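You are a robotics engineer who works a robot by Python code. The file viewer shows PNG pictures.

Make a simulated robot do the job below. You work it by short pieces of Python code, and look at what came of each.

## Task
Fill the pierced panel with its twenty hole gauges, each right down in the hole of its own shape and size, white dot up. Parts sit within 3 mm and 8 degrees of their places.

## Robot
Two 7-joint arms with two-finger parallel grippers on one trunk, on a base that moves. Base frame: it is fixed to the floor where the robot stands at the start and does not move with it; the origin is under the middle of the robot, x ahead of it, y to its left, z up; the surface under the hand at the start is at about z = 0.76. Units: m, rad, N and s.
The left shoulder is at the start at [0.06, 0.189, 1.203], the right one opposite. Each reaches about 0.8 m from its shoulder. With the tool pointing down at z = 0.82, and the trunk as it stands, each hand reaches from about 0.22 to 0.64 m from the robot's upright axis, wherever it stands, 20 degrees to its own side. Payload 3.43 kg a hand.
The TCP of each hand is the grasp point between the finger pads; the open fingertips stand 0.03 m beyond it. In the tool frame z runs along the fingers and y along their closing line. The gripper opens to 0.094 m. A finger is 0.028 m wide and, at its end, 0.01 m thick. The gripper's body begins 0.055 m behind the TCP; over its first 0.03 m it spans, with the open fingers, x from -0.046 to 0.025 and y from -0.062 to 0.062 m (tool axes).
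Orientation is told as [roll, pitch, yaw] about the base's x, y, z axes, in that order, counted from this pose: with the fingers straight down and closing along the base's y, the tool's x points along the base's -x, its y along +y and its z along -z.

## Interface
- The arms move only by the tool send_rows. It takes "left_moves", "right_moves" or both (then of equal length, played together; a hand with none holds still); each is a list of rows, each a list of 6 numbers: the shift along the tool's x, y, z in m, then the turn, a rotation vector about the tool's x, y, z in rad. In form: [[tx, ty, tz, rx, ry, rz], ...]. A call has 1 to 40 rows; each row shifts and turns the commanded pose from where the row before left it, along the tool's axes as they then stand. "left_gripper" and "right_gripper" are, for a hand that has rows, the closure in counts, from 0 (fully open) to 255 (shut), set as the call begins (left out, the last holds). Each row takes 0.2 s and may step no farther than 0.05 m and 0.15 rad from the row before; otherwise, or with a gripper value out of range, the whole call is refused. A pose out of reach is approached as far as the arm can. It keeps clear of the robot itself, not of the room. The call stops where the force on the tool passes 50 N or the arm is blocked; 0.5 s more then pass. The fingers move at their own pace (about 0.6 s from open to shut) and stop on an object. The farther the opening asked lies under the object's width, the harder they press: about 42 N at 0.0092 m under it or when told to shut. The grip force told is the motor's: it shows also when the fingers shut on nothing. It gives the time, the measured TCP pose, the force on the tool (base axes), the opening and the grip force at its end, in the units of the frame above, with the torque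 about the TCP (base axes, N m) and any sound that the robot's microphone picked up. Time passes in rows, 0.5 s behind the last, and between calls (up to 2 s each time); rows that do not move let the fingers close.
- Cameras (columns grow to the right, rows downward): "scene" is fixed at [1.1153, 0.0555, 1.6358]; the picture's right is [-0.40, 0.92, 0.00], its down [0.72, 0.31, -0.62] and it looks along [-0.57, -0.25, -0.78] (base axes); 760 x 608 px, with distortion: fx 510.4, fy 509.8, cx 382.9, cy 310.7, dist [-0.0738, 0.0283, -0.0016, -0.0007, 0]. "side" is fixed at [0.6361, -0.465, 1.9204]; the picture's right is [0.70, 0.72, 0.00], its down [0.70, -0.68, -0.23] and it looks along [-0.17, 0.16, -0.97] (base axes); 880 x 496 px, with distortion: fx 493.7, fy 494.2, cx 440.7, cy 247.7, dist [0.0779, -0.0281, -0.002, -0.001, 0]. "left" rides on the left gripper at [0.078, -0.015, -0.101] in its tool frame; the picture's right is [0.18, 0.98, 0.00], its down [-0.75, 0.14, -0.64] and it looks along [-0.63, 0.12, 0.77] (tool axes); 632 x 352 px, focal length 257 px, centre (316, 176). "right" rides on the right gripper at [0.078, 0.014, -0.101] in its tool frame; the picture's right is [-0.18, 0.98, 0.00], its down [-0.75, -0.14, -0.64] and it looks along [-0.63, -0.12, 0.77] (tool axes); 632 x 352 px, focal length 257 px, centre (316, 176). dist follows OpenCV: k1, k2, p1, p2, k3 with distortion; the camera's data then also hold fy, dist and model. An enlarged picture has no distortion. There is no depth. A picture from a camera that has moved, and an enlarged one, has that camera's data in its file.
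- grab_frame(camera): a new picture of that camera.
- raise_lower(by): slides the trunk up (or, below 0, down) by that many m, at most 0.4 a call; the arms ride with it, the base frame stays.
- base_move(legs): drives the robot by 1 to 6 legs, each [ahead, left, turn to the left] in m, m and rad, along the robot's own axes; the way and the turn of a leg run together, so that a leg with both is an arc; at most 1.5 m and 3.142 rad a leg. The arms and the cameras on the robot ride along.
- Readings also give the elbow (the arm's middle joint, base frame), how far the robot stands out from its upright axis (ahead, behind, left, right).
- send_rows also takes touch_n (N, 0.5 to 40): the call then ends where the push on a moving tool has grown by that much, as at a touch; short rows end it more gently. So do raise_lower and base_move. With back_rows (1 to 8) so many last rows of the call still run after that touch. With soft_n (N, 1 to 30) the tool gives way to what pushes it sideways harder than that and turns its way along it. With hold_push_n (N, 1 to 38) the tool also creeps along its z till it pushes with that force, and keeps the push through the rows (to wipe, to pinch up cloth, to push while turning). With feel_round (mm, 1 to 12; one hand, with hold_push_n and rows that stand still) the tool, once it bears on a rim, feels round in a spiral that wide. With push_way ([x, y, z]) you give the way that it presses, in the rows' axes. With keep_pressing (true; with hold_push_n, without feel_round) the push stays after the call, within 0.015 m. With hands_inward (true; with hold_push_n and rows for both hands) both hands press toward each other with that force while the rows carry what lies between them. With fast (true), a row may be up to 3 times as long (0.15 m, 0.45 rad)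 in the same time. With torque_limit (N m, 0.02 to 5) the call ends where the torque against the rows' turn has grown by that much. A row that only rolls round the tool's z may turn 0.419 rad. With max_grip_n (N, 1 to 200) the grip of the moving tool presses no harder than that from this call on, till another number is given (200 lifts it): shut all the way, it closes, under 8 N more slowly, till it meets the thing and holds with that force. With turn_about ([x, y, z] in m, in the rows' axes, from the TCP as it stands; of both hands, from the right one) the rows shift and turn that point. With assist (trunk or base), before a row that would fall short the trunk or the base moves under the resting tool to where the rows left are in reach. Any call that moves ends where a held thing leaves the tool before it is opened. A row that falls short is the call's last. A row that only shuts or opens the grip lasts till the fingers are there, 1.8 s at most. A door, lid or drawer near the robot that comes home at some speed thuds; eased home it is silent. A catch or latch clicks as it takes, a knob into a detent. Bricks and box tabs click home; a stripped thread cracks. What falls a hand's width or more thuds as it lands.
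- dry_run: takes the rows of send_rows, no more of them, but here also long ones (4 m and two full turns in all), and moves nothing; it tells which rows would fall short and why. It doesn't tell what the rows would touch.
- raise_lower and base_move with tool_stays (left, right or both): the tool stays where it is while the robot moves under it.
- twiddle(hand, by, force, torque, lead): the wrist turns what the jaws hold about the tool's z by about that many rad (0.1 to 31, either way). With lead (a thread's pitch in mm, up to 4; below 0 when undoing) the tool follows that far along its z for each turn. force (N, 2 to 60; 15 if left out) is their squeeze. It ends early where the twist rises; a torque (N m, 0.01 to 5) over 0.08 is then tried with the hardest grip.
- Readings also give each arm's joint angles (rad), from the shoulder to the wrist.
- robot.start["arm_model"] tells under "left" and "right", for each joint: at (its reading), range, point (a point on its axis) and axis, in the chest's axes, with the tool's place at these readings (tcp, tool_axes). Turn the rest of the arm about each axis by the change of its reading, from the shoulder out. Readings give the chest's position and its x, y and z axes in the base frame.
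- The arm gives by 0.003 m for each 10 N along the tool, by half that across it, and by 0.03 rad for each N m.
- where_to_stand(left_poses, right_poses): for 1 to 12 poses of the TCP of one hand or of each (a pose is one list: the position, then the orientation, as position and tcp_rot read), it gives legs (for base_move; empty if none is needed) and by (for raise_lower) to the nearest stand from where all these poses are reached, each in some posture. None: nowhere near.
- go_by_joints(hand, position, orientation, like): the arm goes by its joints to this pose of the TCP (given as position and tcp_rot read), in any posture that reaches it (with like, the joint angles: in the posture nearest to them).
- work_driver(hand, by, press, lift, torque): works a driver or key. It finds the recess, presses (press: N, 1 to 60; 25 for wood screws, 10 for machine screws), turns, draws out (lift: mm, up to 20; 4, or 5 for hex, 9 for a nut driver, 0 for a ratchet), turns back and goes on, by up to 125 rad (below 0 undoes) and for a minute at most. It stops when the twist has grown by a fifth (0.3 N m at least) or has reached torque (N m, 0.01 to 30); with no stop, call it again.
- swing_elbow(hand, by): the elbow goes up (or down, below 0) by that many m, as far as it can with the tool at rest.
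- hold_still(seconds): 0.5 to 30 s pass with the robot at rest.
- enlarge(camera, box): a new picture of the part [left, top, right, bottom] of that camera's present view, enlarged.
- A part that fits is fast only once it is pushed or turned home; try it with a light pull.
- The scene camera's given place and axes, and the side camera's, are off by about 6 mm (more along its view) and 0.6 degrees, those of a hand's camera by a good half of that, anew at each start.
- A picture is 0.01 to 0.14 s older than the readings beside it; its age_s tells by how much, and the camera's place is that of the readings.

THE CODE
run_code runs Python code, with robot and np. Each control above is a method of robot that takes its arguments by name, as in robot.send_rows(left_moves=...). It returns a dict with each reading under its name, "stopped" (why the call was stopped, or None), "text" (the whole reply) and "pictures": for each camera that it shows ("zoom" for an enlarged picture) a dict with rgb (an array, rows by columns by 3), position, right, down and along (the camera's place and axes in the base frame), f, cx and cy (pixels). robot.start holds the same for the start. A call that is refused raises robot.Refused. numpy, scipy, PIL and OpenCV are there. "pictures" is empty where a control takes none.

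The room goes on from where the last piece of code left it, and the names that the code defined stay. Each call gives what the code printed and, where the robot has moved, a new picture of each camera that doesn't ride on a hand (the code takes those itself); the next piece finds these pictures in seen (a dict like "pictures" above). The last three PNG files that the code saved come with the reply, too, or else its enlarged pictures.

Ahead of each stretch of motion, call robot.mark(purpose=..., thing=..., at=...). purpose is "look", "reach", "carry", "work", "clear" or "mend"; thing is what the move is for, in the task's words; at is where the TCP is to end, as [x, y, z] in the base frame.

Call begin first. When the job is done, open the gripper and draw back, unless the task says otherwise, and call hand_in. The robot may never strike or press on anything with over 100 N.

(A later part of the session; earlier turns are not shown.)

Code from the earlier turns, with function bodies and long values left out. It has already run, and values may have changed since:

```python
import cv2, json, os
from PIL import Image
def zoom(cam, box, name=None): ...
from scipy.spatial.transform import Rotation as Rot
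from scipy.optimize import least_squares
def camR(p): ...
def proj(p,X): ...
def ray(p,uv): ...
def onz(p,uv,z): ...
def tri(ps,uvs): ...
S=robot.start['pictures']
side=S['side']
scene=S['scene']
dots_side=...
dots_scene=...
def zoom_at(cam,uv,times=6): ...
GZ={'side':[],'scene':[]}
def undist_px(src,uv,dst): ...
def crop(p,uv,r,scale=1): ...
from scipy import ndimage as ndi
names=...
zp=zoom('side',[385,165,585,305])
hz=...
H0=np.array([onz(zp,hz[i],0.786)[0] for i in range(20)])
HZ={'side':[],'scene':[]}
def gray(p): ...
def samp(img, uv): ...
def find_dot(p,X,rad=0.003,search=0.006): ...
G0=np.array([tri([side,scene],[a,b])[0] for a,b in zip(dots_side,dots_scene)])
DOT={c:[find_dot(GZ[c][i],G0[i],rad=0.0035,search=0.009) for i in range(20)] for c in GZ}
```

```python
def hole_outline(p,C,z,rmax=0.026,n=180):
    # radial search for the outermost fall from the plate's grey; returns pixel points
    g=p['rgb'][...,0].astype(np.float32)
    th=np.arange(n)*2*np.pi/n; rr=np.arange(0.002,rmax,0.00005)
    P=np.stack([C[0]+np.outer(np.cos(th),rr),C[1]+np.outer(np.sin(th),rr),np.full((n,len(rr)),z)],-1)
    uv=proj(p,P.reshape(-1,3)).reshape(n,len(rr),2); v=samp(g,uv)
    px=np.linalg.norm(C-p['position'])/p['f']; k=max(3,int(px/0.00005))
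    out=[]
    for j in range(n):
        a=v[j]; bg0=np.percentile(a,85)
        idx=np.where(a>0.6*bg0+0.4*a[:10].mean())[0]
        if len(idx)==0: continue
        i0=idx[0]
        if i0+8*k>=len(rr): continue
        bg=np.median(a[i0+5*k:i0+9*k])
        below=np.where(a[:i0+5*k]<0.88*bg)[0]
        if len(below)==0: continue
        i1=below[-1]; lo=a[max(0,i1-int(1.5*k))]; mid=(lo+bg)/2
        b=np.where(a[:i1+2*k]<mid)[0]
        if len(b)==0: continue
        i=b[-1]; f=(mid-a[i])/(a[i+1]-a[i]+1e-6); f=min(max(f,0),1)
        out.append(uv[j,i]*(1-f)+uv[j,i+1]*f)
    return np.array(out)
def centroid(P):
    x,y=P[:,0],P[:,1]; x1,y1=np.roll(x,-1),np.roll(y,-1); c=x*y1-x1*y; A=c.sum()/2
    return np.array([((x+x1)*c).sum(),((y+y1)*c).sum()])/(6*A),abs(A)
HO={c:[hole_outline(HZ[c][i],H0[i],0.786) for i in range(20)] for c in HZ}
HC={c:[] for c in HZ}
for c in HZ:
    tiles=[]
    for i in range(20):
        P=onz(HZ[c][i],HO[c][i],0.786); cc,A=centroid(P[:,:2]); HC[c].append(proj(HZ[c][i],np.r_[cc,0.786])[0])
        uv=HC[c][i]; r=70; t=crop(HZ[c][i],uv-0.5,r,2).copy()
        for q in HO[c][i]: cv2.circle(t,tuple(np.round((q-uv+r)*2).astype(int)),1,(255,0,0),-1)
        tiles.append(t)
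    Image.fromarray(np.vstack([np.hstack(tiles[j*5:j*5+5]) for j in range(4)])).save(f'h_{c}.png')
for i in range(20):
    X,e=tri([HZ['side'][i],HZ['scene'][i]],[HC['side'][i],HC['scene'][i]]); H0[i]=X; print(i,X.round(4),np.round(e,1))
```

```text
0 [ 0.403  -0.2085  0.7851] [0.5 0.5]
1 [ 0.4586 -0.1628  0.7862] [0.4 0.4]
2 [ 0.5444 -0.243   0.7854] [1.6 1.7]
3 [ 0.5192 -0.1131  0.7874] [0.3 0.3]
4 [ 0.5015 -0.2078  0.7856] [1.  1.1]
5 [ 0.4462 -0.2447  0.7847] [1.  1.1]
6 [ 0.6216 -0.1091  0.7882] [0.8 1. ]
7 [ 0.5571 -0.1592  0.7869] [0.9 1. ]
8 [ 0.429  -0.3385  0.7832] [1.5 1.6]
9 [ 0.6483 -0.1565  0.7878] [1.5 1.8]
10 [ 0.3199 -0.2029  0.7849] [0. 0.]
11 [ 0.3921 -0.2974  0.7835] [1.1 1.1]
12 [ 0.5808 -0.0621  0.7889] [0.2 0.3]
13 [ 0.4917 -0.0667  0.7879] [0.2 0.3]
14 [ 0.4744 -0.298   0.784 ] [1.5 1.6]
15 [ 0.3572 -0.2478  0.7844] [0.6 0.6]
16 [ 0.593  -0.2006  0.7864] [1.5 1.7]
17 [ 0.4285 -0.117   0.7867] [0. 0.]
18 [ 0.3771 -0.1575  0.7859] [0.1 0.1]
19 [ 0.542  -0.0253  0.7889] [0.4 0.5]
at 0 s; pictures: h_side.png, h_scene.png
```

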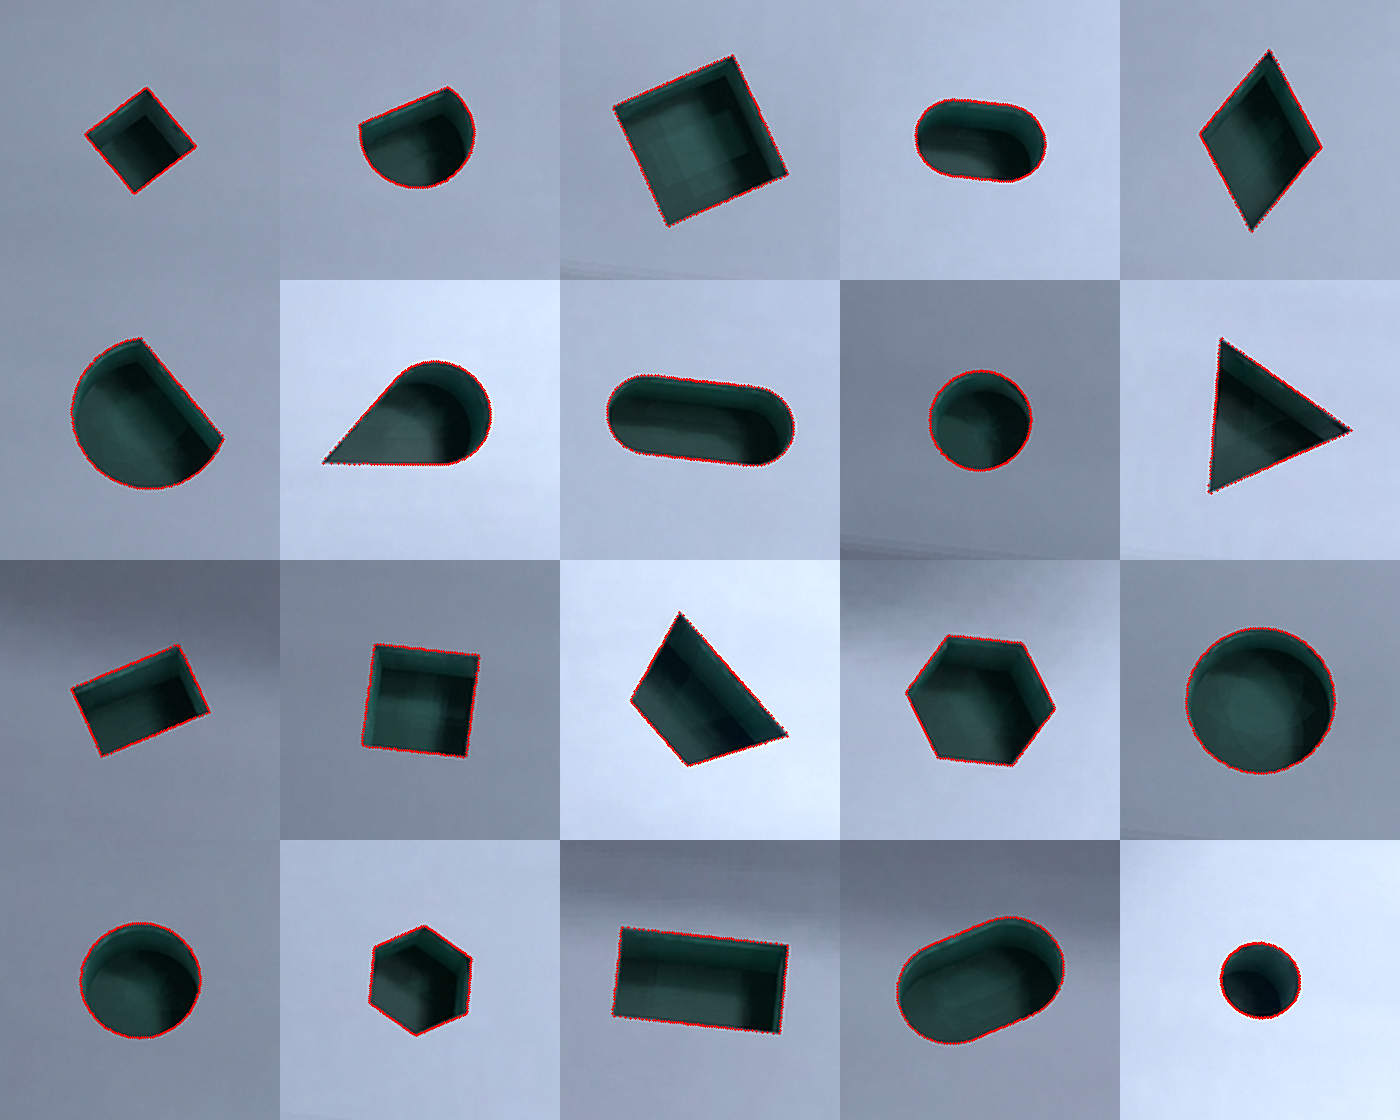

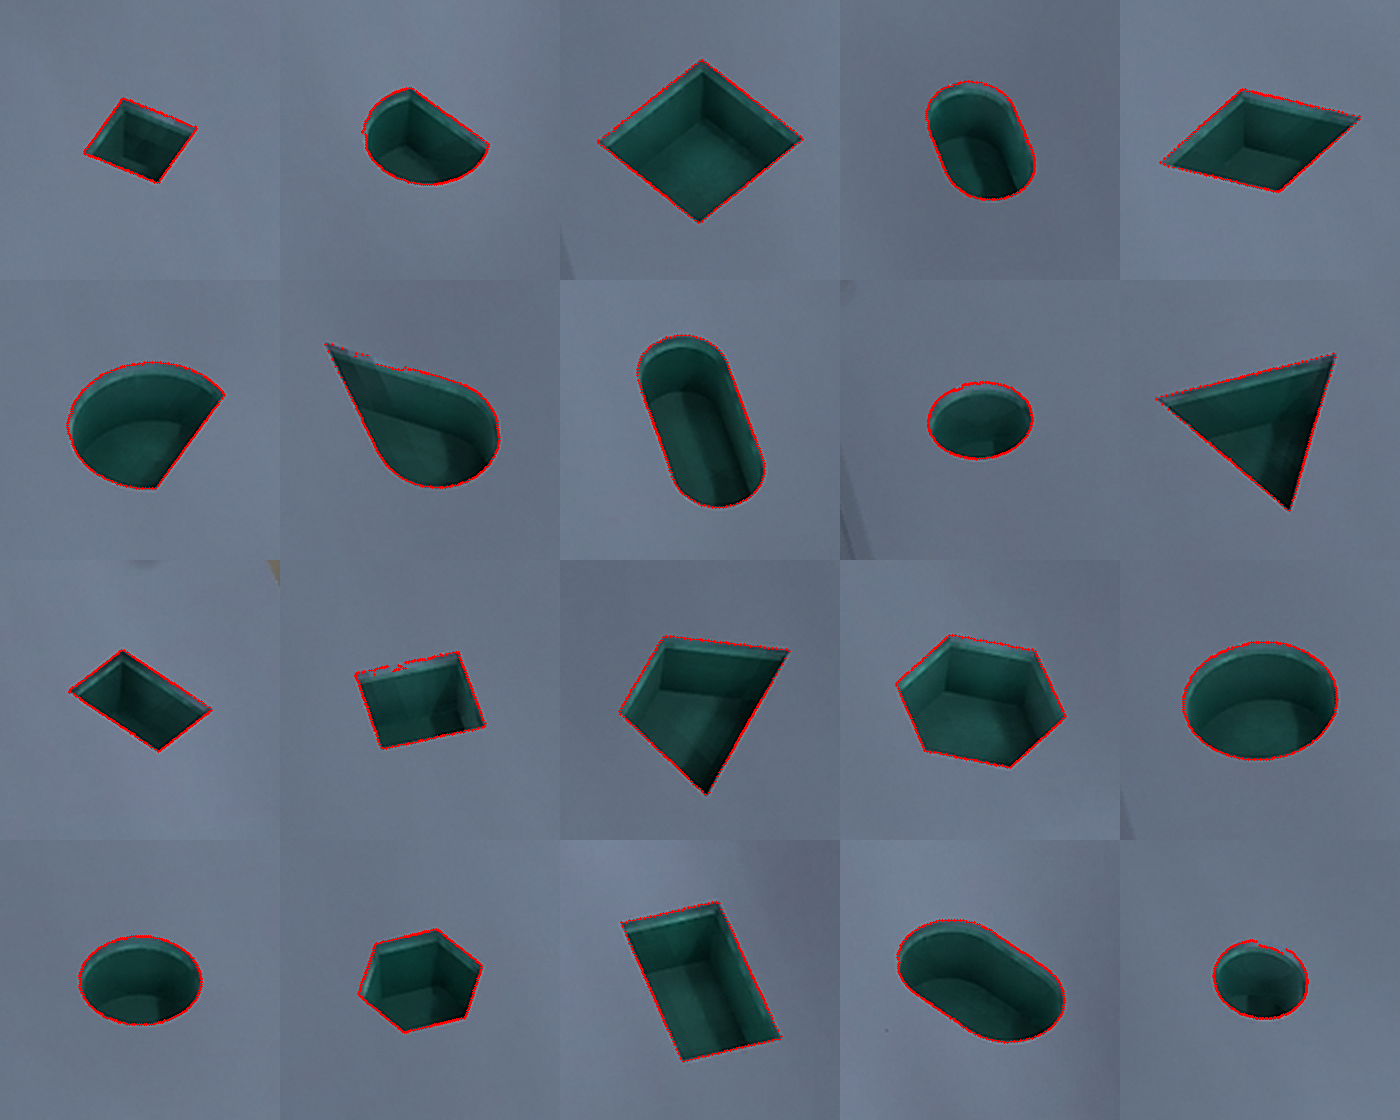

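```python
r=robot.grab_frame(camera='right'); print(r.keys()); print(r['text']); 
for k,p in r['pictures'].items(): print(k,{a:b for a,b in p.items() if a!='rgb'})
r=robot.grab_frame(camera='left'); 
for k,p in r['pictures'].items(): print(k,{a:b for a,b in p.items() if a!='rgb'})
p=zoom_at('right',(300,100)); print({a:b for a,b in p.items() if a!='rgb'})
p=zoom_at('left',(300,100)); print({a:b for a,b in p.items() if a!='rgb'})
print(robot.start['text'])
print([m for m in dir(robot) if not m.startswith('_')])
print(os.listdir('.'))
r=robot.dry_run(right_moves=[[0,0,0.1,0,0,0]]); print(r)
```

```text
dict_keys(['stopped', 'text', 'taken', 'pictures'])
taken
right {'position': array([ 0.2433, -0.4171,  1.1476]), 'right': array([0.1828, 0.9831, 0.0014]), 'down': array([ 0.7544, -0.1412,  0.6411]), 'along': array([ 0.6305, -0.1161, -0.7675]), 'f': 257.1, 'cx': 316.0, 'cy': 176.0, 'age_s': 0.121}
left {'position': array([0.4143, 0.1801, 1.0571]), 'right': array([-0.1844,  0.9829,  0.0018]), 'down': array([0.7549, 0.1404, 0.6406]), 'along': array([ 0.6294,  0.1195, -0.7678]), 'f': 257.1, 'cx': 316.0, 'cy': 176.0, 'age_s': 0.099}
{'position': array([ 0.2433, -0.4171,  1.1476]), 'right': array([0.1828, 0.9831, 0.0014]), 'down': array([ 0.7544, -0.1412,  0.6411]), 'along': array([ 0.6305, -0.1161, -0.7675]), 'f': 1532.9, 'cx': 411.4, 'cy': 629.1, 'age_s': 0.121}
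{'position': array([0.4143, 0.1801, 1.0571]), 'right': array([-0.1844,  0.9829,  0.0018]), 'down': array([0.7549, 0.1404, 0.6406]), 'along': array([ 0.6294,  0.1195, -0.7678]), 'f': 1532.9, 'cx': 411.4, 'cy': 629.1, 'age_s': 0.099}
clock: 0.0
left_position: [0.4924, 0.1945, 0.9561]
left_tcp_rot: [0.001, 0.003, -0.001]
left_contact_force: [0.6, -0.2, 0.7]
left_moment: [0.02, -0.04, -0.04]
left_grip_width: 0.0936
left_grip_force: 0.1
left_joint angles: [0.016, 0.7, 0.356, 1.529, 0.0, 0.559, -0.016]
left_elbow: [0.3172, 0.1934, 1.3727]
right_position: [0.3217, -0.4341, 1.0456]
right_tcp_rot: [0.0, 0.001, 0.001]
right_contact_force: [0.7, 0.1, 0.1]
right_moment: [0.02, 0.0, 0.0]
right_grip_width: 0.0944
right_grip_force: 0.0
right_joint angles: [0.752, 0.283, 0.419, 1.829, 0.0, 0.609, -0.752]
right_elbow: [0.1863, -0.3058, 1.4527]
trunk travel left (down, up): [-0.775, 0.215]
robot x, y, heading: [-0.0001, 0.0018, 0.002]
stands out: [0.538, 0.23, 0.257, 0.495]
chest position: [0.0028, -0.0014, 1.2026]
chest axes: [[1.0, 0.0, -0.0016], [0.0, 1.0, 0.0007], [0.0016, -0.0007, 1.0]]
['Refused', 'start']
['now.json', '.link', 'r.png', '.new', 'h_side.png', '.mark', 'h_scene.png', '.shown', 'z3.png', 'z1.png', 'g_side.png', 'l.png', 'printed.txt', 'pics', 'z2.png', 'g_scene.png']
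{'stopped': None, 'text': 'every row is in reach', 'every row is in reach': '', 'pictures': {}}
at 0 s; pictures: scene, side, 094_zoom.png, 095_zoom.png
```

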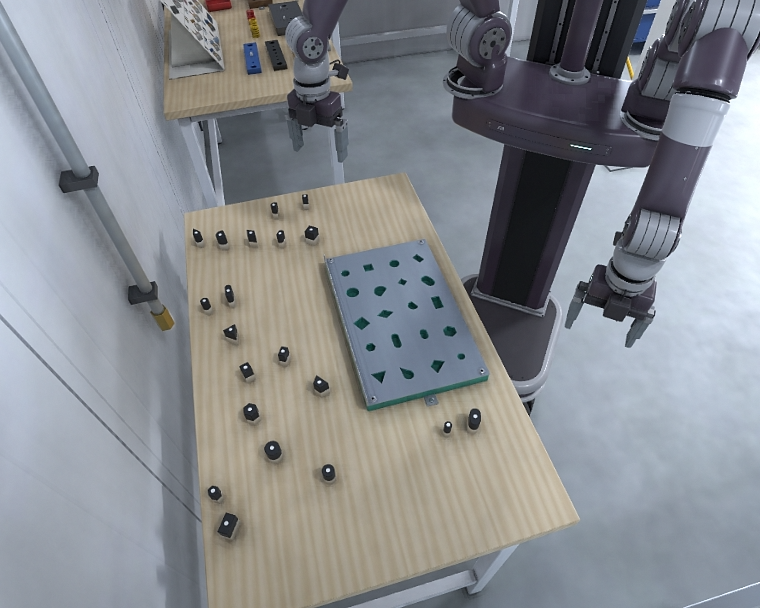

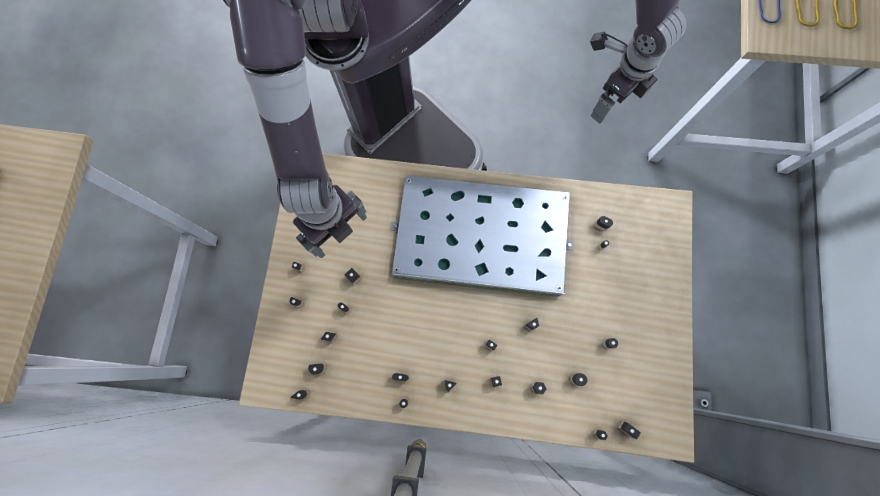

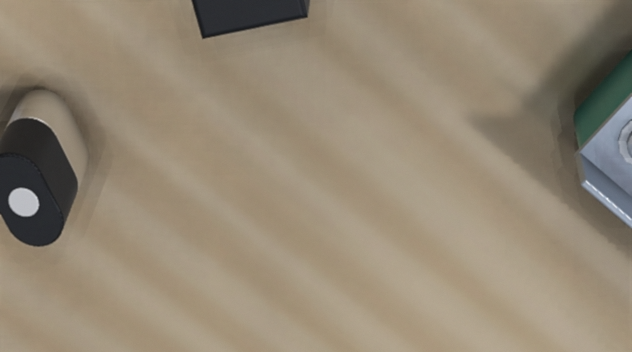

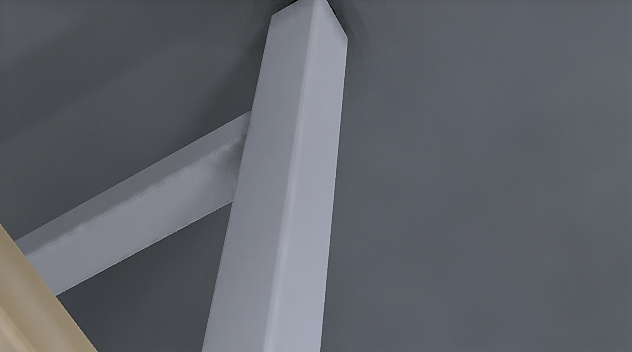

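```python
OBS=[]   # dict(cam,pose,p(cam data),kind,i,uv,sig)
def strip(p): return {k:v for k,v in p.items() if k!='rgb'}
for c in ('side','scene'):
    for i in range(20):
        OBS.append(dict(cam=c,pose=None,p=strip(GZ[c][i]),kind='G',i=i,uv=DOT[c][i][0],sig=0.25))
        OBS.append(dict(cam=c,pose=None,p=strip(HZ[c][i]),kind='H',i=i,uv=HC[c][i],sig=0.25 if c=='side' else 0.5))
tiles=[]
for c,gs,hs in (('right',[1,2,3,5,6,7,8,18,19],[11,15,0,18,17,1,13,3,19,12,5]),('left',[18,15,14],[19,12,6,9])):
    for i in gs:
        uv=proj(S[c],G0[i])[0]; p=zoom_at(c,uv); d=find_dot(p,G0[i],rad=0.0035,search=0.012)
        if d is None: print(c,'G',i,'none',uv); continue
        print(c,'G',i,(d[0]-proj(p,G0[i])[0]).round(1))
        OBS.append(dict(cam=c,pose=c+'0',p=strip(p),kind='G',i=i,uv=d[0],sig=0.3))
        t=crop(p,d[0]-0.5,100).copy(); cv2.circle(t,(100,100),2,(255,0,0),-1); cv2.putText(t,f'{c[0]}G{i}',(5,25),0,0.8,(255,0,0),2); tiles.append(t)
    for i in hs:
        uv=proj(S[c],H0[i])[0]; p=zoom_at(c,uv)
        # find dark blob nearest
        g=p['rgb'][...,0].astype(float); u0=proj(p,H0[i])[0]; lab,n=ndi.label(g<55)
        cs=[(np.linalg.norm(np.array(ndi.center_of_mass(lab==k))[::-1]-u0),k) for k in range(1,n+1) if (lab==k).sum()>400]
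        k=min(cs)[1]; c0=np.array(ndi.center_of_mass(lab==k))[::-1]; C=onz(p,c0,0.786)[0]
        o=hole_outline(p,C,0.786); cc,A=centroid(onz(p,o,0.786)[:,:2]); uvc=proj(p,np.r_[cc,0.786])[0]
        print(c,'H',i,(uvc-u0).round(1),round(A*1e6),round(centroid(onz(HZ['side'][i],HO['side'][i],0.786)[:,:2])[1]*1e6),len(o))
        OBS.append(dict(cam=c,pose=c+'0',p=strip(p),kind='H',i=i,uv=uvc,sig=0.5))
        t=crop(p,uvc-0.5,100).copy()
        for q in o: cv2.circle(t,tuple(np.round((q-uvc+100)).astype(int)),1,(255,0,0),-1)
        cv2.putText(t,f'{c[0]}H{i}',(5,25),0,0.8,(255,0,0),2); tiles.append(t)
def sheet(tiles,n,name):
    tiles=list(tiles)
    while len(tiles)%n: tiles.append(np.zeros_like(tiles[0]))
    Image.fromarray(np.vstack([np.hstack(tiles[j:j+n]) for j in range(0,len(tiles),n)])).save(name)
sheet(tiles,7,'t.png')
```

```text
right G 1 none [179.33470672  53.87460654]
right G 2 [-17.2 -27. ]
right G 3 [-22.  -15.7]
right G 5 [-29.4   0.6]
right G 6 [-32.9   5.3]
right G 7 [-12.1  -0.7]
right G 8 [-12.5   2.1]
right G 18 none [601.53152971 196.93919026]
right G 19 [  8.  -31.2]
right H 11 [  3.2 -33.9] 437 434 180
right H 15 [  9.9 -45.7] 445 441 180
right H 0 [ 11.7 -40.1] 252 250 180
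right H 18 [ 19.  -50.3] 661 653 180
right H 17 [ 18.4 -44.2] 640 637 180
right H 1 [ 12.1 -36.1] 336 336 180
right H 13 [ 16.3 -39.2] 574 577 180
right H 3 [ 11.9 -33.7] 351 353 180
right H 19 [ 15.2 -38. ] 197 195 180
right H 12 [ 10.4 -32.9] 493 494 180
right H 5 [  6.4 -30.8] 613 609 180
left G 18 none [173.47931148 185.87760545]
left G 15 [ 15.6 -25.4]
left G 14 none [  0.4249934  247.00339457]
left H 19 [ 35.1 -18.7] 187 195 180
left H 12 [ 33.2 -20.9] 479 494 180
left H 6 [ 32.5 -21.9] 393 455 180
left H 9 [ 26.6 -21.1] 394 415 180
at 0 s; pictures: t.png
```

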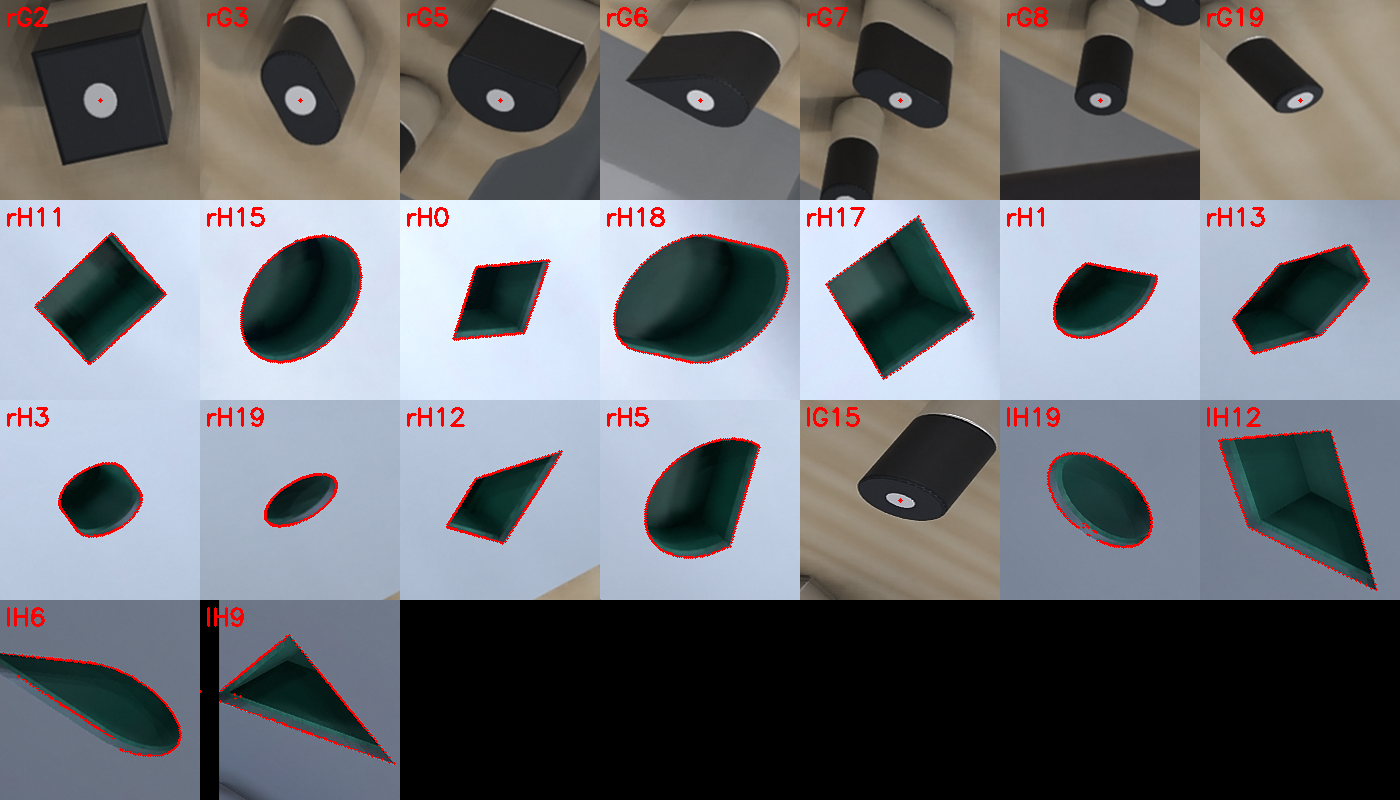

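```python
OBS=[o for o in OBS if not (o['cam']=='left' and o['kind']=='H' and o['i'] in (6,9))]
CAMS=['side','scene','left','right']
CAL={c:np.zeros(6) for c in CAMS}; POSE={}
def corr(p,c,e=None):
    R=camR(p); q=dict(p); d=np.array(c,float)+(0 if e is None else e)
    R2=Rot.from_rotvec(d[3:]).as_matrix()@R
    q['position']=p['position']+R.T@d[:3]; q['right'],q['down'],q['along']=R2
    return q
ZG=0.80; ZH=0.786; G=G0[:,:2].copy(); H=H0[:,:2].copy()
def BA(verbose=True,ps=(0.0002,0.0005),zprior=None):
    global ZG,ZH,G,H,POSE,COV
    poses=sorted({o['pose'] for o in OBS if o['pose'] is not None}); pi={k:j for j,k in enumerate(poses)}
    n=len(OBS); R=np.array([camR(o['p']) for o in OBS]); T=np.array([o['p']['position'] for o in OBS])
    F=np.array([o['p']['f'] for o in OBS]); Cc=np.array([[o['p']['cx'],o['p']['cy']] for o in OBS]); UV=np.array([o['uv'] for o in OBS]); sg=np.array([o['sig'] for o in OBS])
    ci=np.array([CAMS.index(o['cam']) for o in OBS]); pj=np.array([pi.get(o['pose'],-1) for o in OBS]); li=np.array([o['i']+(20 if o['kind']=='H' else 0) for o in OBS])
    x0=np.r_[np.concatenate([CAL[c] for c in CAMS]),G.ravel(),H.ravel(),ZG,ZH,np.concatenate([POSE.get(k,np.zeros(6)) for k in poses])]
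    pr=np.r_[np.tile([.004,.004,.007,.007,.007,.007],2),np.tile([.0025,.0025,.0035,.004,.004,.004],2)]
    def res(x):
        cal=x[:24].reshape(4,6); L=np.c_[x[24:104].reshape(40,2),np.r_[np.full(20,x[104]),np.full(20,x[105])]]
        e=np.vstack([x[106:].reshape(-1,6),np.zeros(6)]); d=cal[ci]+e[pj]
        c=np.einsum('nij,nj->ni',R,L[li]-T)-d[:,:3]; c=Rot.from_rotvec(d[:,3:]).apply(c)
        r=(c[:,:2]/c[:,2:]*F[:,None]+Cc-UV)/sg[:,None]
        ex=[] if zprior is None else [(x[105]-zprior[0])/zprior[1]]
        return np.r_[r.ravel(),x[:24]/pr,(e[:-1]/np.repeat(ps,3)).ravel(),ex]
    s=least_squares(res,x0,x_scale=1e-3,loss='soft_l1',f_scale=2.5); x=s.x
    for j,c in enumerate(CAMS): CAL[c]=x[6*j:6*j+6]
    G=x[24:64].reshape(20,2); H=x[64:104].reshape(20,2); ZG,ZH=x[104:106]
    POSE={k:x[106+6*j:112+6*j] for k,j in pi.items()}
    COV=np.linalg.inv(s.jac.T@s.jac); sd=np.sqrt(np.diag(COV))
    r=res(x)[:2*n].reshape(n,2)*sg[:,None]
    for o,a in zip(OBS,r): o['res']=a
    if verbose:
        for j,c in enumerate(CAMS): print(c,(CAL[c]*1000).round(2),'sd',(sd[6*j:6*j+6]*1000).round(2),'rms px',np.sqrt((r[ci==j]**2).mean()).round(2))
        print('ZG',round(ZG,4),'ZH',round(ZH,4),'sd',(sd[104:106]*1000).round(2),'H sd',(sd[64:66]*1000).round(2))
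BA()
for o in OBS:
    if np.abs(o['res']).max()>0.7: print(o['cam'],o['kind'],o['i'],o['res'].round(2))
```

```text
side [ 1.64 -1.98 -0.31  0.9   5.3  -5.35] sd [1.93 2.03 4.   0.54 0.8  2.23] rms px 0.06
scene [ 3.75 -0.26 -8.14 -1.13  4.61 -8.45] sd [2.23 2.39 3.93 0.29 1.45 1.8 ] rms px 0.11
left [-1.1  -0.8  -3.46 -1.47  0.02  1.56] sd [2.08 1.86 2.47 2.42 3.01 3.18] rms px 0.08
right [-0.75  0.22  5.88  1.95  2.11 -5.1 ] sd [2.   1.83 2.33 0.68 1.55 1.81] rms px 0.08
ZG 0.8009 ZH 0.7828 sd [2.61 2.64] H sd [1.8  1.64]
at 0 s; pictures: none, as the robot has not moved
```

```python
kinds=['sq','D','sq','slot','rhomb','D','drop','slot','circ','tri','rect','sq','trap','hex','circ','circ','hex','rect','slot','circ']
def arc(c,r,a0,a1,n): a=np.linspace(a0,a1,n); return np.c_[c[0]+r*np.cos(a),c[1]+r*np.sin(a)]
def verts(kind,s):
    if kind=='circ': return arc((0,0),s[0],0,2*np.pi,73)[:-1]
    if kind=='sq': a=s[0]; return np.array([[a,-a],[a,a],[-a,a],[-a,-a]])
    if kind=='rect': a,b=s; return np.array([[a,-b],[a,b],[-a,b],[-a,-b]])
    if kind=='hex': return arc((0,0),s[0],0,2*np.pi,7)[:-1]
    if kind=='tri': return arc((0,0),s[0],0,2*np.pi,4)[:-1]
    if kind=='rhomb': a,b=s; return np.array([[a,0],[0,b],[-a,0],[0,-b]])
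    if kind=='slot': a,r=s; return np.vstack([arc((a-r,0),r,-np.pi/2,np.pi/2,31),arc((r-a,0),r,np.pi/2,3*np.pi/2,31)])
    if kind=='D': r,d=s; t=np.arcsin(d/r); return arc((0,0),r,np.pi-t,2*np.pi+t,55)      # flat at +y
    if kind=='trap': a,b,h=s; return np.array([[a,-h],[b,h],[-b,h],[-a,-h]])
    if kind=='drop': r,L=s; t=np.arccos(r/L); return np.vstack([[[L,0]],arc((0,0),r,t,2*np.pi-t,51)])
def cverts(kind,s):
    V=verts(kind,s); return V-centroid(V)[0]
def rot2(t): return np.array([[np.cos(t),-np.sin(t)],[np.sin(t),np.cos(t)]])
def sdist(V,P):
    E=np.roll(V,-1,0)-V; N=np.c_[E[:,1],-E[:,0]]; N/=np.linalg.norm(N,axis=1)[:,None]
    return (P@N.T-(N*V).sum(1)).max(1)
def offs(V,d):
    E=np.roll(V,-1,0)-V; N=np.c_[E[:,1],-E[:,0]]; N/=np.linalg.norm(N,axis=1)[:,None]; M=np.roll(N,1,0)
    return V+d*(N+M)/(1+(N*M).sum(1))[:,None]
init={'circ':[.01],'sq':[.01],'rect':[.014,.008],'hex':[.012],'tri':[.017],'rhomb':[.018,.011],'slot':[.017,.009],'D':[.013,.006],'trap':[.016,.009,.009],'drop':[.01,.024]}
SYM={'circ':0,'sq':4,'rect':2,'hex':6,'tri':3,'rhomb':2,'slot':2,'D':1,'trap':1,'drop':1}
HS=[None]*20; HT=np.zeros(20)
for i in range(20):
    P=onz(corr(HZ['side'][i],CAL['side']),HO['side'][i],ZH)[:,:2]-H[i]; k=kinds[i]; best=None
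    for t0 in np.arange(0,2*np.pi/max(SYM[k],1),0.4):
        f=lambda x: np.nan_to_num(sdist(cverts(k,x[3:]/1000),(P-x[:2]/1000)@rot2(x[2]))*1000,nan=10)
        s=least_squares(f,np.r_[0,0,t0,np.array(init[k])*1000])
        if k in('rect','rhomb','slot','trap') and s.x[3]<s.x[4]: continue
        if best is None or s.cost<best.cost: best=s
        if k=='circ': break
    HS[i]=best.x[3:]/1000; HT[i]=best.x[2] if k!='circ' else 0
    print(i,names[i],best.x[:2].round(2),'deg',round(np.degrees(HT[i])%360,2),'size',best.x[3:].round(2),'rms',np.sqrt(np.mean(best.fun**2)).round(3))
```

```text
0 sq_s [-0.02 -0.  ] deg 354.13 size [7.93] rms 0.029
code14:12: RuntimeWarning: invalid value encountered in arcsin
  if kind=='D': r,d=s; t=np.arcsin(d/r); return arc((0,0),r,np.pi-t,2*np.pi+t,55)      # flat at +y
1 D_s [-0.02  0.01] deg 69.1 size [11.4   6.18] rms 0.041
2 sq_l [0. 0.] deg 339.16 size [12.92] rms 0.039
3 slot_s [ 0. -0.] deg 219.31 size [12.89  7.93] rms 0.038
4 rhomb [-0.01 -0.01] deg 129.16 size [18.76 12.07] rms 0.038
5 D_l [-0.01 -0.01] deg 354.2 size [15.4   8.21] rms 0.042
code14:14: RuntimeWarning: invalid value encountered in arccos
  if kind=='drop': r,L=s; t=np.arccos(r/L); return np.vstack([[[L,0]],arc((0,0),r,t,2*np.pi-t,51)])
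6 drop [-0.02 -0.01] deg 249.21 size [10.38 25.49] rms 0.027
7 slot_long [0. 0.] deg 39.17 size [18.4   7.96] rms 0.043
8 circ_ms [-0.01  0.01] deg 0.0 size [9.9] rms 0.047
9 tri [-0.    0.03] deg 39.12 size [17.88] rms 0.046
10 rect_s [-0.01  0.03] deg 69.14 size [11.9   7.94] rms 0.043
11 sq_m [-0.   -0.02] deg 39.12 size [10.45] rms 0.055
12 trap [-0.01 -0.01] deg 174.14 size [16.33  8.6   9.93] rms 0.036
13 hex_l [-0.05  0.02] deg 39.16 size [14.93] rms 0.034
14 circ_l [-0.01 -0.  ] deg 0.0 size [14.38] rms 0.056
15 circ_m [0.01 0.  ] deg 0.0 size [11.9] rms 0.051
16 hex_s [-0.01  0.  ] deg 9.03 size [10.91] rms 0.034
17 rect_l [ 0.02 -0.02] deg 39.13 size [16.91  9.46] rms 0.046
18 slot_wide [ 0.01 -0.  ] deg 69.18 size [17.4  10.92] rms 0.039
19 circ_s [0.   0.01] deg 0.0 size [7.89] rms 0.034
at 0 s; pictures: none, as the robot has not moved
```

```python
import warnings; warnings.filterwarnings('ignore')
from scipy.spatial import ConvexHull
PA=np.radians(39.15)
for i in range(20):
    if kinds[i]!='circ': HT[i]=PA+np.round((HT[i]-PA)/np.radians(15))*np.radians(15)
HV=[cverts(kinds[i],HS[i]) for i in range(20)]
def dark_outline(p,uv0,R):
    g=gray(p); x0,y0=max(int(uv0[0]-R),0),max(int(uv0[1]-R),0); w=g[y0:int(uv0[1]+R),x0:int(uv0[0]+R)]
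    rgb=p['rgb'][y0:int(uv0[1]+R),x0:int(uv0[0]+R)].astype(float)
    m=(w<75)&(rgb[...,0]-rgb[...,2]<6); m=ndi.binary_fill_holes(ndi.binary_opening(m,iterations=1)); lab,n=ndi.label(m)
    m=lab==lab[int(uv0[1])-y0,int(uv0[0])-x0]
    c=max(cv2.findContours(m.astype(np.uint8),cv2.RETR_EXTERNAL,cv2.CHAIN_APPROX_NONE)[0],key=len)[:,0].astype(float)+[x0+.5,y0+.5]
    cs=ndi.gaussian_filter1d(c,3,axis=0,mode='wrap'); t=np.roll(cs,-1,0)-np.roll(cs,1,0); nn=np.c_[t[:,1],-t[:,0]]; nn/=np.linalg.norm(nn,axis=1)[:,None]
    if ((cs-cs.mean(0))*nn).sum()<0: nn=-nn
    ss=np.arange(-4,4.01,0.1); v=samp(g,c[:,None]+ss[None,:,None]*nn[:,None]); out=[]
    for j in range(len(c)):
        lo,hi=v[j,:15].mean(),v[j,-12:].mean()
        if hi-lo<20: continue
        k=np.argmax(v[j]>(lo+hi)/2); out.append(c[j]+ss[k]*nn[j])
    return np.array(out)
def hull_px(p,V,xy,th,zs):
    W=V@rot2(th).T+xy; X=np.vstack([np.c_[W,np.full(len(W),z)] for z in zs]); u=proj(p,X); return u[ConvexHull(u).vertices]
GO={c:[dark_outline(GZ[c][i],DOT[c][i][0],150) for i in range(20)] for c in GZ}
GC=np.zeros((20,2)); GT=np.zeros(20); tiles=[]
for i in range(20):
    ps={c:corr(GZ[c][i],CAL[c]) for c in GZ}
    def f(x):
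        V=offs(HV[i],-x[3]/1000); r=[]
        for c in ps: r.append(sdist(hull_px(ps[c],V,G[i]+x[:2]/1000,x[2],[ZG-x[5]/1000,ZG-x[4]/1000]),GO[c][i]))
        return np.r_[np.concatenate(r),(x[5]-0.7)*3]
    k=kinds[i]; ts=np.arange(0,2*np.pi/max(SYM[k],1),0.1) if k!='circ' else [0]
    t0=min(ts,key=lambda t:(f([0,0,t,.4,22,.7])**2).sum())
    s=least_squares(f,[0,0,t0,.4,22,.7],loss='soft_l1',f_scale=0.5); x=s.x
    GC[i]=G[i]+x[:2]/1000; GT[i]=x[2] if k!='circ' else 0
    print(i,names[i],GC[i].round(4),'dot off',(-x[:2]@rot2(x[2])).round(2),'deg',round(np.degrees(GT[i]),2),'clear',x[3].round(2),'black',x[4].round(2),'ch',x[5].round(2),'med',np.median(np.abs(s.fun)).round(2))
    for c in ps:
        uv=DOT[c][i][0]; t=crop(GZ[c][i],uv-.5,85).copy()
        hp=hull_px(ps[c],offs(HV[i],-x[3]/1000),GC[i],x[2],[ZG-x[5]/1000,ZG-x[4]/1000])-uv+85
        cv2.polylines(t,[np.round(hp*16).astype(np.int32)],True,(255,0,0),1,cv2.LINE_AA,4); tiles.append(t)
sheet(tiles,8,'t.png')
```

```text
Traceback (most recent call last):
  File "code15", line 33, in <module>
    t0=min(ts,key=lambda t:(f([0,0,t,.4,22,.7])**2).sum())
  File "code15", line 33, in <lambda>
    t0=min(ts,key=lambda t:(f([0,0,t,.4,22,.7])**2).sum())
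                            ~^^^^^^^^^^^^^^^^^^
  File "code15", line 30, in f
    for c in ps: r.append(sdist(hull_px(ps[c],V,G[i]+x[:2]/1000,x[2],[ZG-x[5]/1000,ZG-x[4]/1000]),GO[c][i]))
                                                     ~~~~~^~~~~
TypeError: unsupported operand type(s) for /: 'list' and 'int'
at 0 s; pictures: none, as the robot has not moved
```

```python
tiles=[]; CL=np.zeros(20)
for i in range(20):
    ps={c:corr(GZ[c][i],CAL[c]) for c in GZ}
    def f(x):
        x=np.array(x,float); V=offs(HV[i],-x[3]/1000); r=[]
        for c in ps: r.append(sdist(hull_px(ps[c],V,G[i]+x[:2]/1000,x[2],[ZG-x[5]/1000,ZG-x[4]/1000]),GO[c][i]))
        return np.r_[np.concatenate(r),(x[5]-0.7)*3]
    k=kinds[i]; ts=np.arange(0,2*np.pi/max(SYM[k],1),0.1) if k!='circ' else [0]
    t0=min(ts,key=lambda t:(f([0,0,t,.4,22,.7])**2).sum())
    s=least_squares(f,[0,0,t0,.4,22,.7],loss='soft_l1',f_scale=0.5); x=s.x
    GC[i]=G[i]+x[:2]/1000; GT[i]=x[2] if k!='circ' else 0; CL[i]=x[3]
    print(i,names[i],GC[i].round(4),'dot off',(-x[:2]@rot2(x[2])).round(2),'deg',round(np.degrees(GT[i]),2),'clear',x[3].round(2),'black',x[4].round(2),'ch',x[5].round(2),'med',np.median(np.abs(s.fun)).round(2))
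    for c in ps:
        uv=DOT[c][i][0]; t=crop(GZ[c][i],uv-.5,85).copy()
        hp=hull_px(ps[c],offs(HV[i],-x[3]/1000),GC[i],x[2],[ZG-x[5]/1000,ZG-x[4]/1000])-uv+85
        cv2.polylines(t,[np.round(hp*16).astype(np.int32)],True,(255,0,0),1,cv2.LINE_AA,4); tiles.append(t)
sheet(tiles,8,'t.png')
```

```text
0 sq_s [ 0.2355 -0.5498] dot off [-0.07  0.04] deg 27.37 clear 1.04 black 21.96 ch 0.49 med 0.1
1 D_s [ 0.2965 -0.606 ] dot off [-0.06 -0.89] deg 24.09 clear 1.0 black 21.92 ch 0.49 med 0.09
2 sq_l [ 0.3421 -0.4731] dot off [-0.    0.05] deg 0.36 clear 0.95 black 21.98 ch 0.73 med 0.07
3 slot_s [ 0.3825 -0.5367] dot off [0.09 0.1 ] deg 7.87 clear 0.99 black 22.07 ch 0.72 med 0.21
4 rhomb [ 0.4086 -0.6038] dot off [0.07 0.02] deg 69.8 clear 0.96 black 22.12 ch 0.78 med 0.12
5 D_l [ 0.4422 -0.6689] dot off [ 0.1  -1.21] deg 50.6 clear 0.97 black 22.17 ch 0.74 med 0.09
6 drop [ 0.4596 -0.73  ] dot off [-0.86 -0.03] deg 239.85 clear 0.97 black 22.14 ch 0.87 med 0.11
7 slot_long [ 0.5862 -0.5485] dot off [0.19 0.09] deg 37.18 clear 1.06 black 22.33 ch 0.71 med 0.15
8 circ_ms [ 0.6313 -0.5804] dot off [0.08 0.13] deg 0.0 clear 0.98 black 22.16 ch 0.82 med 0.14
9 tri [ 0.6743 -0.4826] dot off [0.13 0.1 ] deg 61.27 clear 1.01 black 22.12 ch 0.77 med 0.12
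10 rect_s [ 0.6782 -0.3552] dot off [-0.19 -0.08] deg 10.69 clear 1.06 black 21.72 ch 0.19 med 0.18
11 sq_m [ 0.7405 -0.4034] dot off [-0.12  0.02] deg 58.0 clear 1.05 black 21.72 ch 0.35 med 0.15
12 trap [ 0.7117 -0.2547] dot off [0.07 0.92] deg 257.32 clear 1.0 black 21.81 ch 0.34 med 0.14
13 hex_l [ 0.8152 -0.3458] dot off [-0.03  0.04] deg 39.27 clear 0.97 black 21.88 ch 0.66 med 0.09
14 circ_l [ 0.8641 -0.2692] dot off [-0.04  0.04] deg 0.0 clear 0.99 black 22.13 ch 0.64 med 0.13
15 circ_m [ 0.861  -0.1604] dot off [-0.03  0.02] deg 0.0 clear 0.97 black 22.04 ch 0.67 med 0.13
16 hex_s [ 0.9706 -0.3208] dot off [-0.02  0.04] deg 43.36 clear 1.0 black 21.79 ch 0.54 med 0.09
17 rect_l [ 1.0065 -0.2702] dot off [-0.02 -0.03] deg 8.95 clear 0.97 black 21.73 ch 0.64 med 0.09
18 slot_wide [0.6654 0.0397] dot off [-0.03  0.04] deg 17.14 clear 0.97 black 21.95 ch 0.64 med 0.08
19 circ_s [ 7.004e-01 -1.000e-04] dot off [-0.05  0.03] deg 0.0 clear 0.95 black 22.01 ch 0.62 med 0.09
at 0 s; pictures: t.png
```

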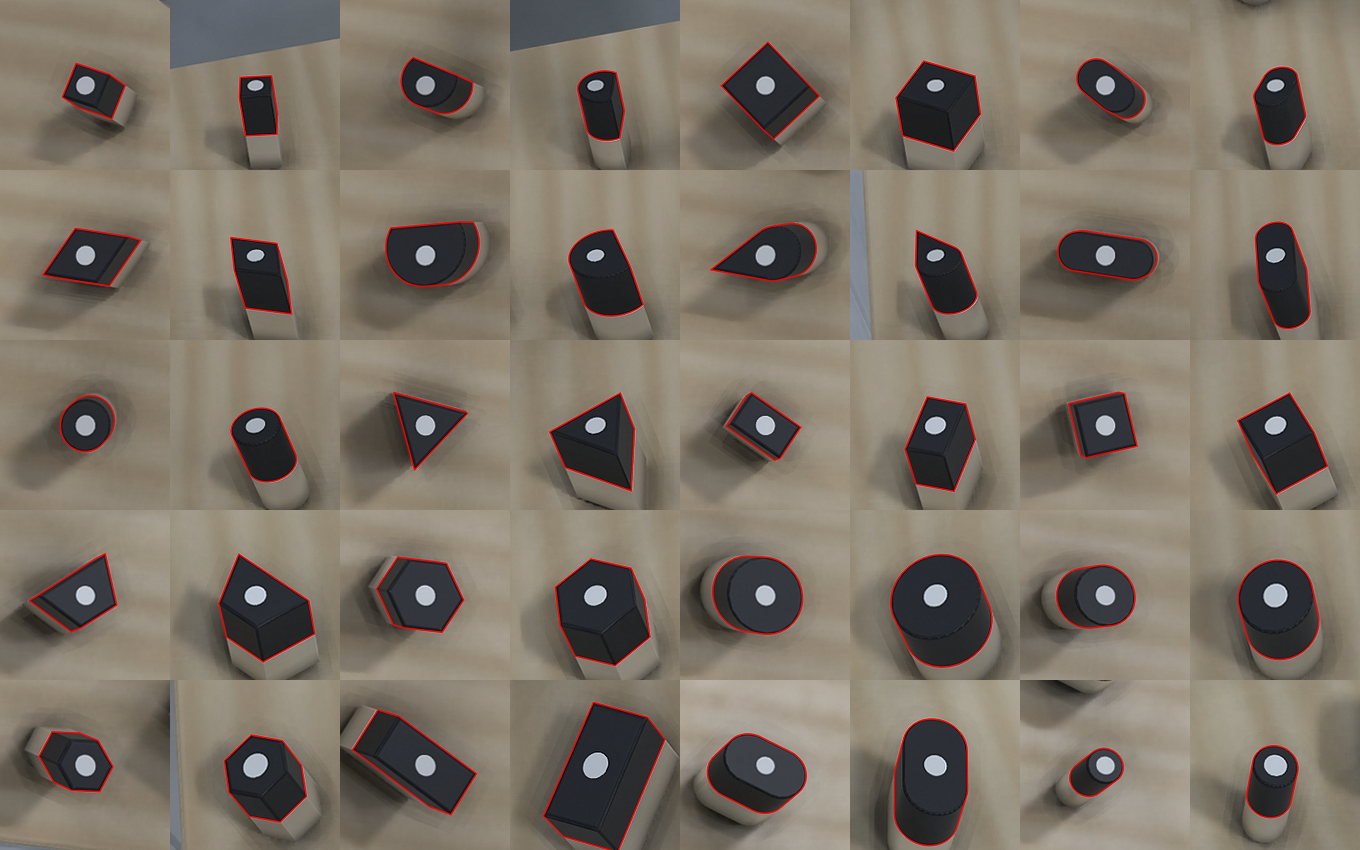

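```python
def cp(cam,p,pose=None): return corr(p,CAL[cam],POSE.get(pose))
def draw(img,pts,col=(255,0,0),closed=True): cv2.polylines(img,[np.round((np.asarray(pts)-0.5)*16).astype(np.int32)],closed,col,1,cv2.LINE_AA,4)
def up(p,uv,r,s):
    q=dict(p); q['rgb']=cv2.warpAffine(p['rgb'],np.array([[s,0,(r-uv[0]+.5)*s-.5],[0,s,(r-uv[1]+.5)*s-.5]],float),(int(2*r*s),int(2*r*s)),flags=cv2.INTER_CUBIC)
    q['f']=p['f']*s; q['cx']=(p['cx']-uv[0]+r)*s; q['cy']=(p['cy']-uv[1]+r)*s; return q
def ring(V,xy,th,z): W=V@rot2(th).T+xy; return np.c_[W,np.full(len(W),z)]
tiles=[]
for cam,i in (('left',12),('left',13),('right',17)):
    p=zoom_at(cam,proj(cp(cam,S[cam]),np.r_[H[i],ZH])[0]); p=cp(cam,p,cam+'0'); q=up(p,proj(p,np.r_[H[i],ZH])[0],115,2)
    q['rgb']=np.clip(q['rgb'].astype(float)*2,0,255).astype(np.uint8); tiles.append(q['rgb'].copy())
    for d,z,col in ((0,0,(255,0,0)),(0,.0015,(255,255,0)),(0.0006,.003,(255,0,255)),(0.0006,.015,(255,255,255))): draw(q['rgb'],proj(q,ring(offs(HV[i],-d),H[i],HT[i],ZH-z)),col)
    tiles.append(q['rgb'])
sheet([tiles[k] for k in (0,2,4,1,3,5)],3,'t.png')
tiles=[]
for i in (2,9,12,13,4,11):
    p=cp('scene',GZ['scene'][i]); q=up(p,proj(p,np.r_[GC[i],ZG-.02])[0],90,2.5)
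    for d,z,col in ((0.001,0.022,(255,0,0)),(0.001,.038,(0,255,0)),(0.001,.040,(0,0,255))): draw(q['rgb'],proj(q,ring(offs(HV[i],-d),GC[i],GT[i],ZG-z)),col)
    tiles.append(q['rgb'])
sheet(tiles,3,'t2.png')
z=zoom('scene',[345,360,445,420],'z3.png')
```

```text
at 0 s; pictures: t.png, t2.png, z3.png
```

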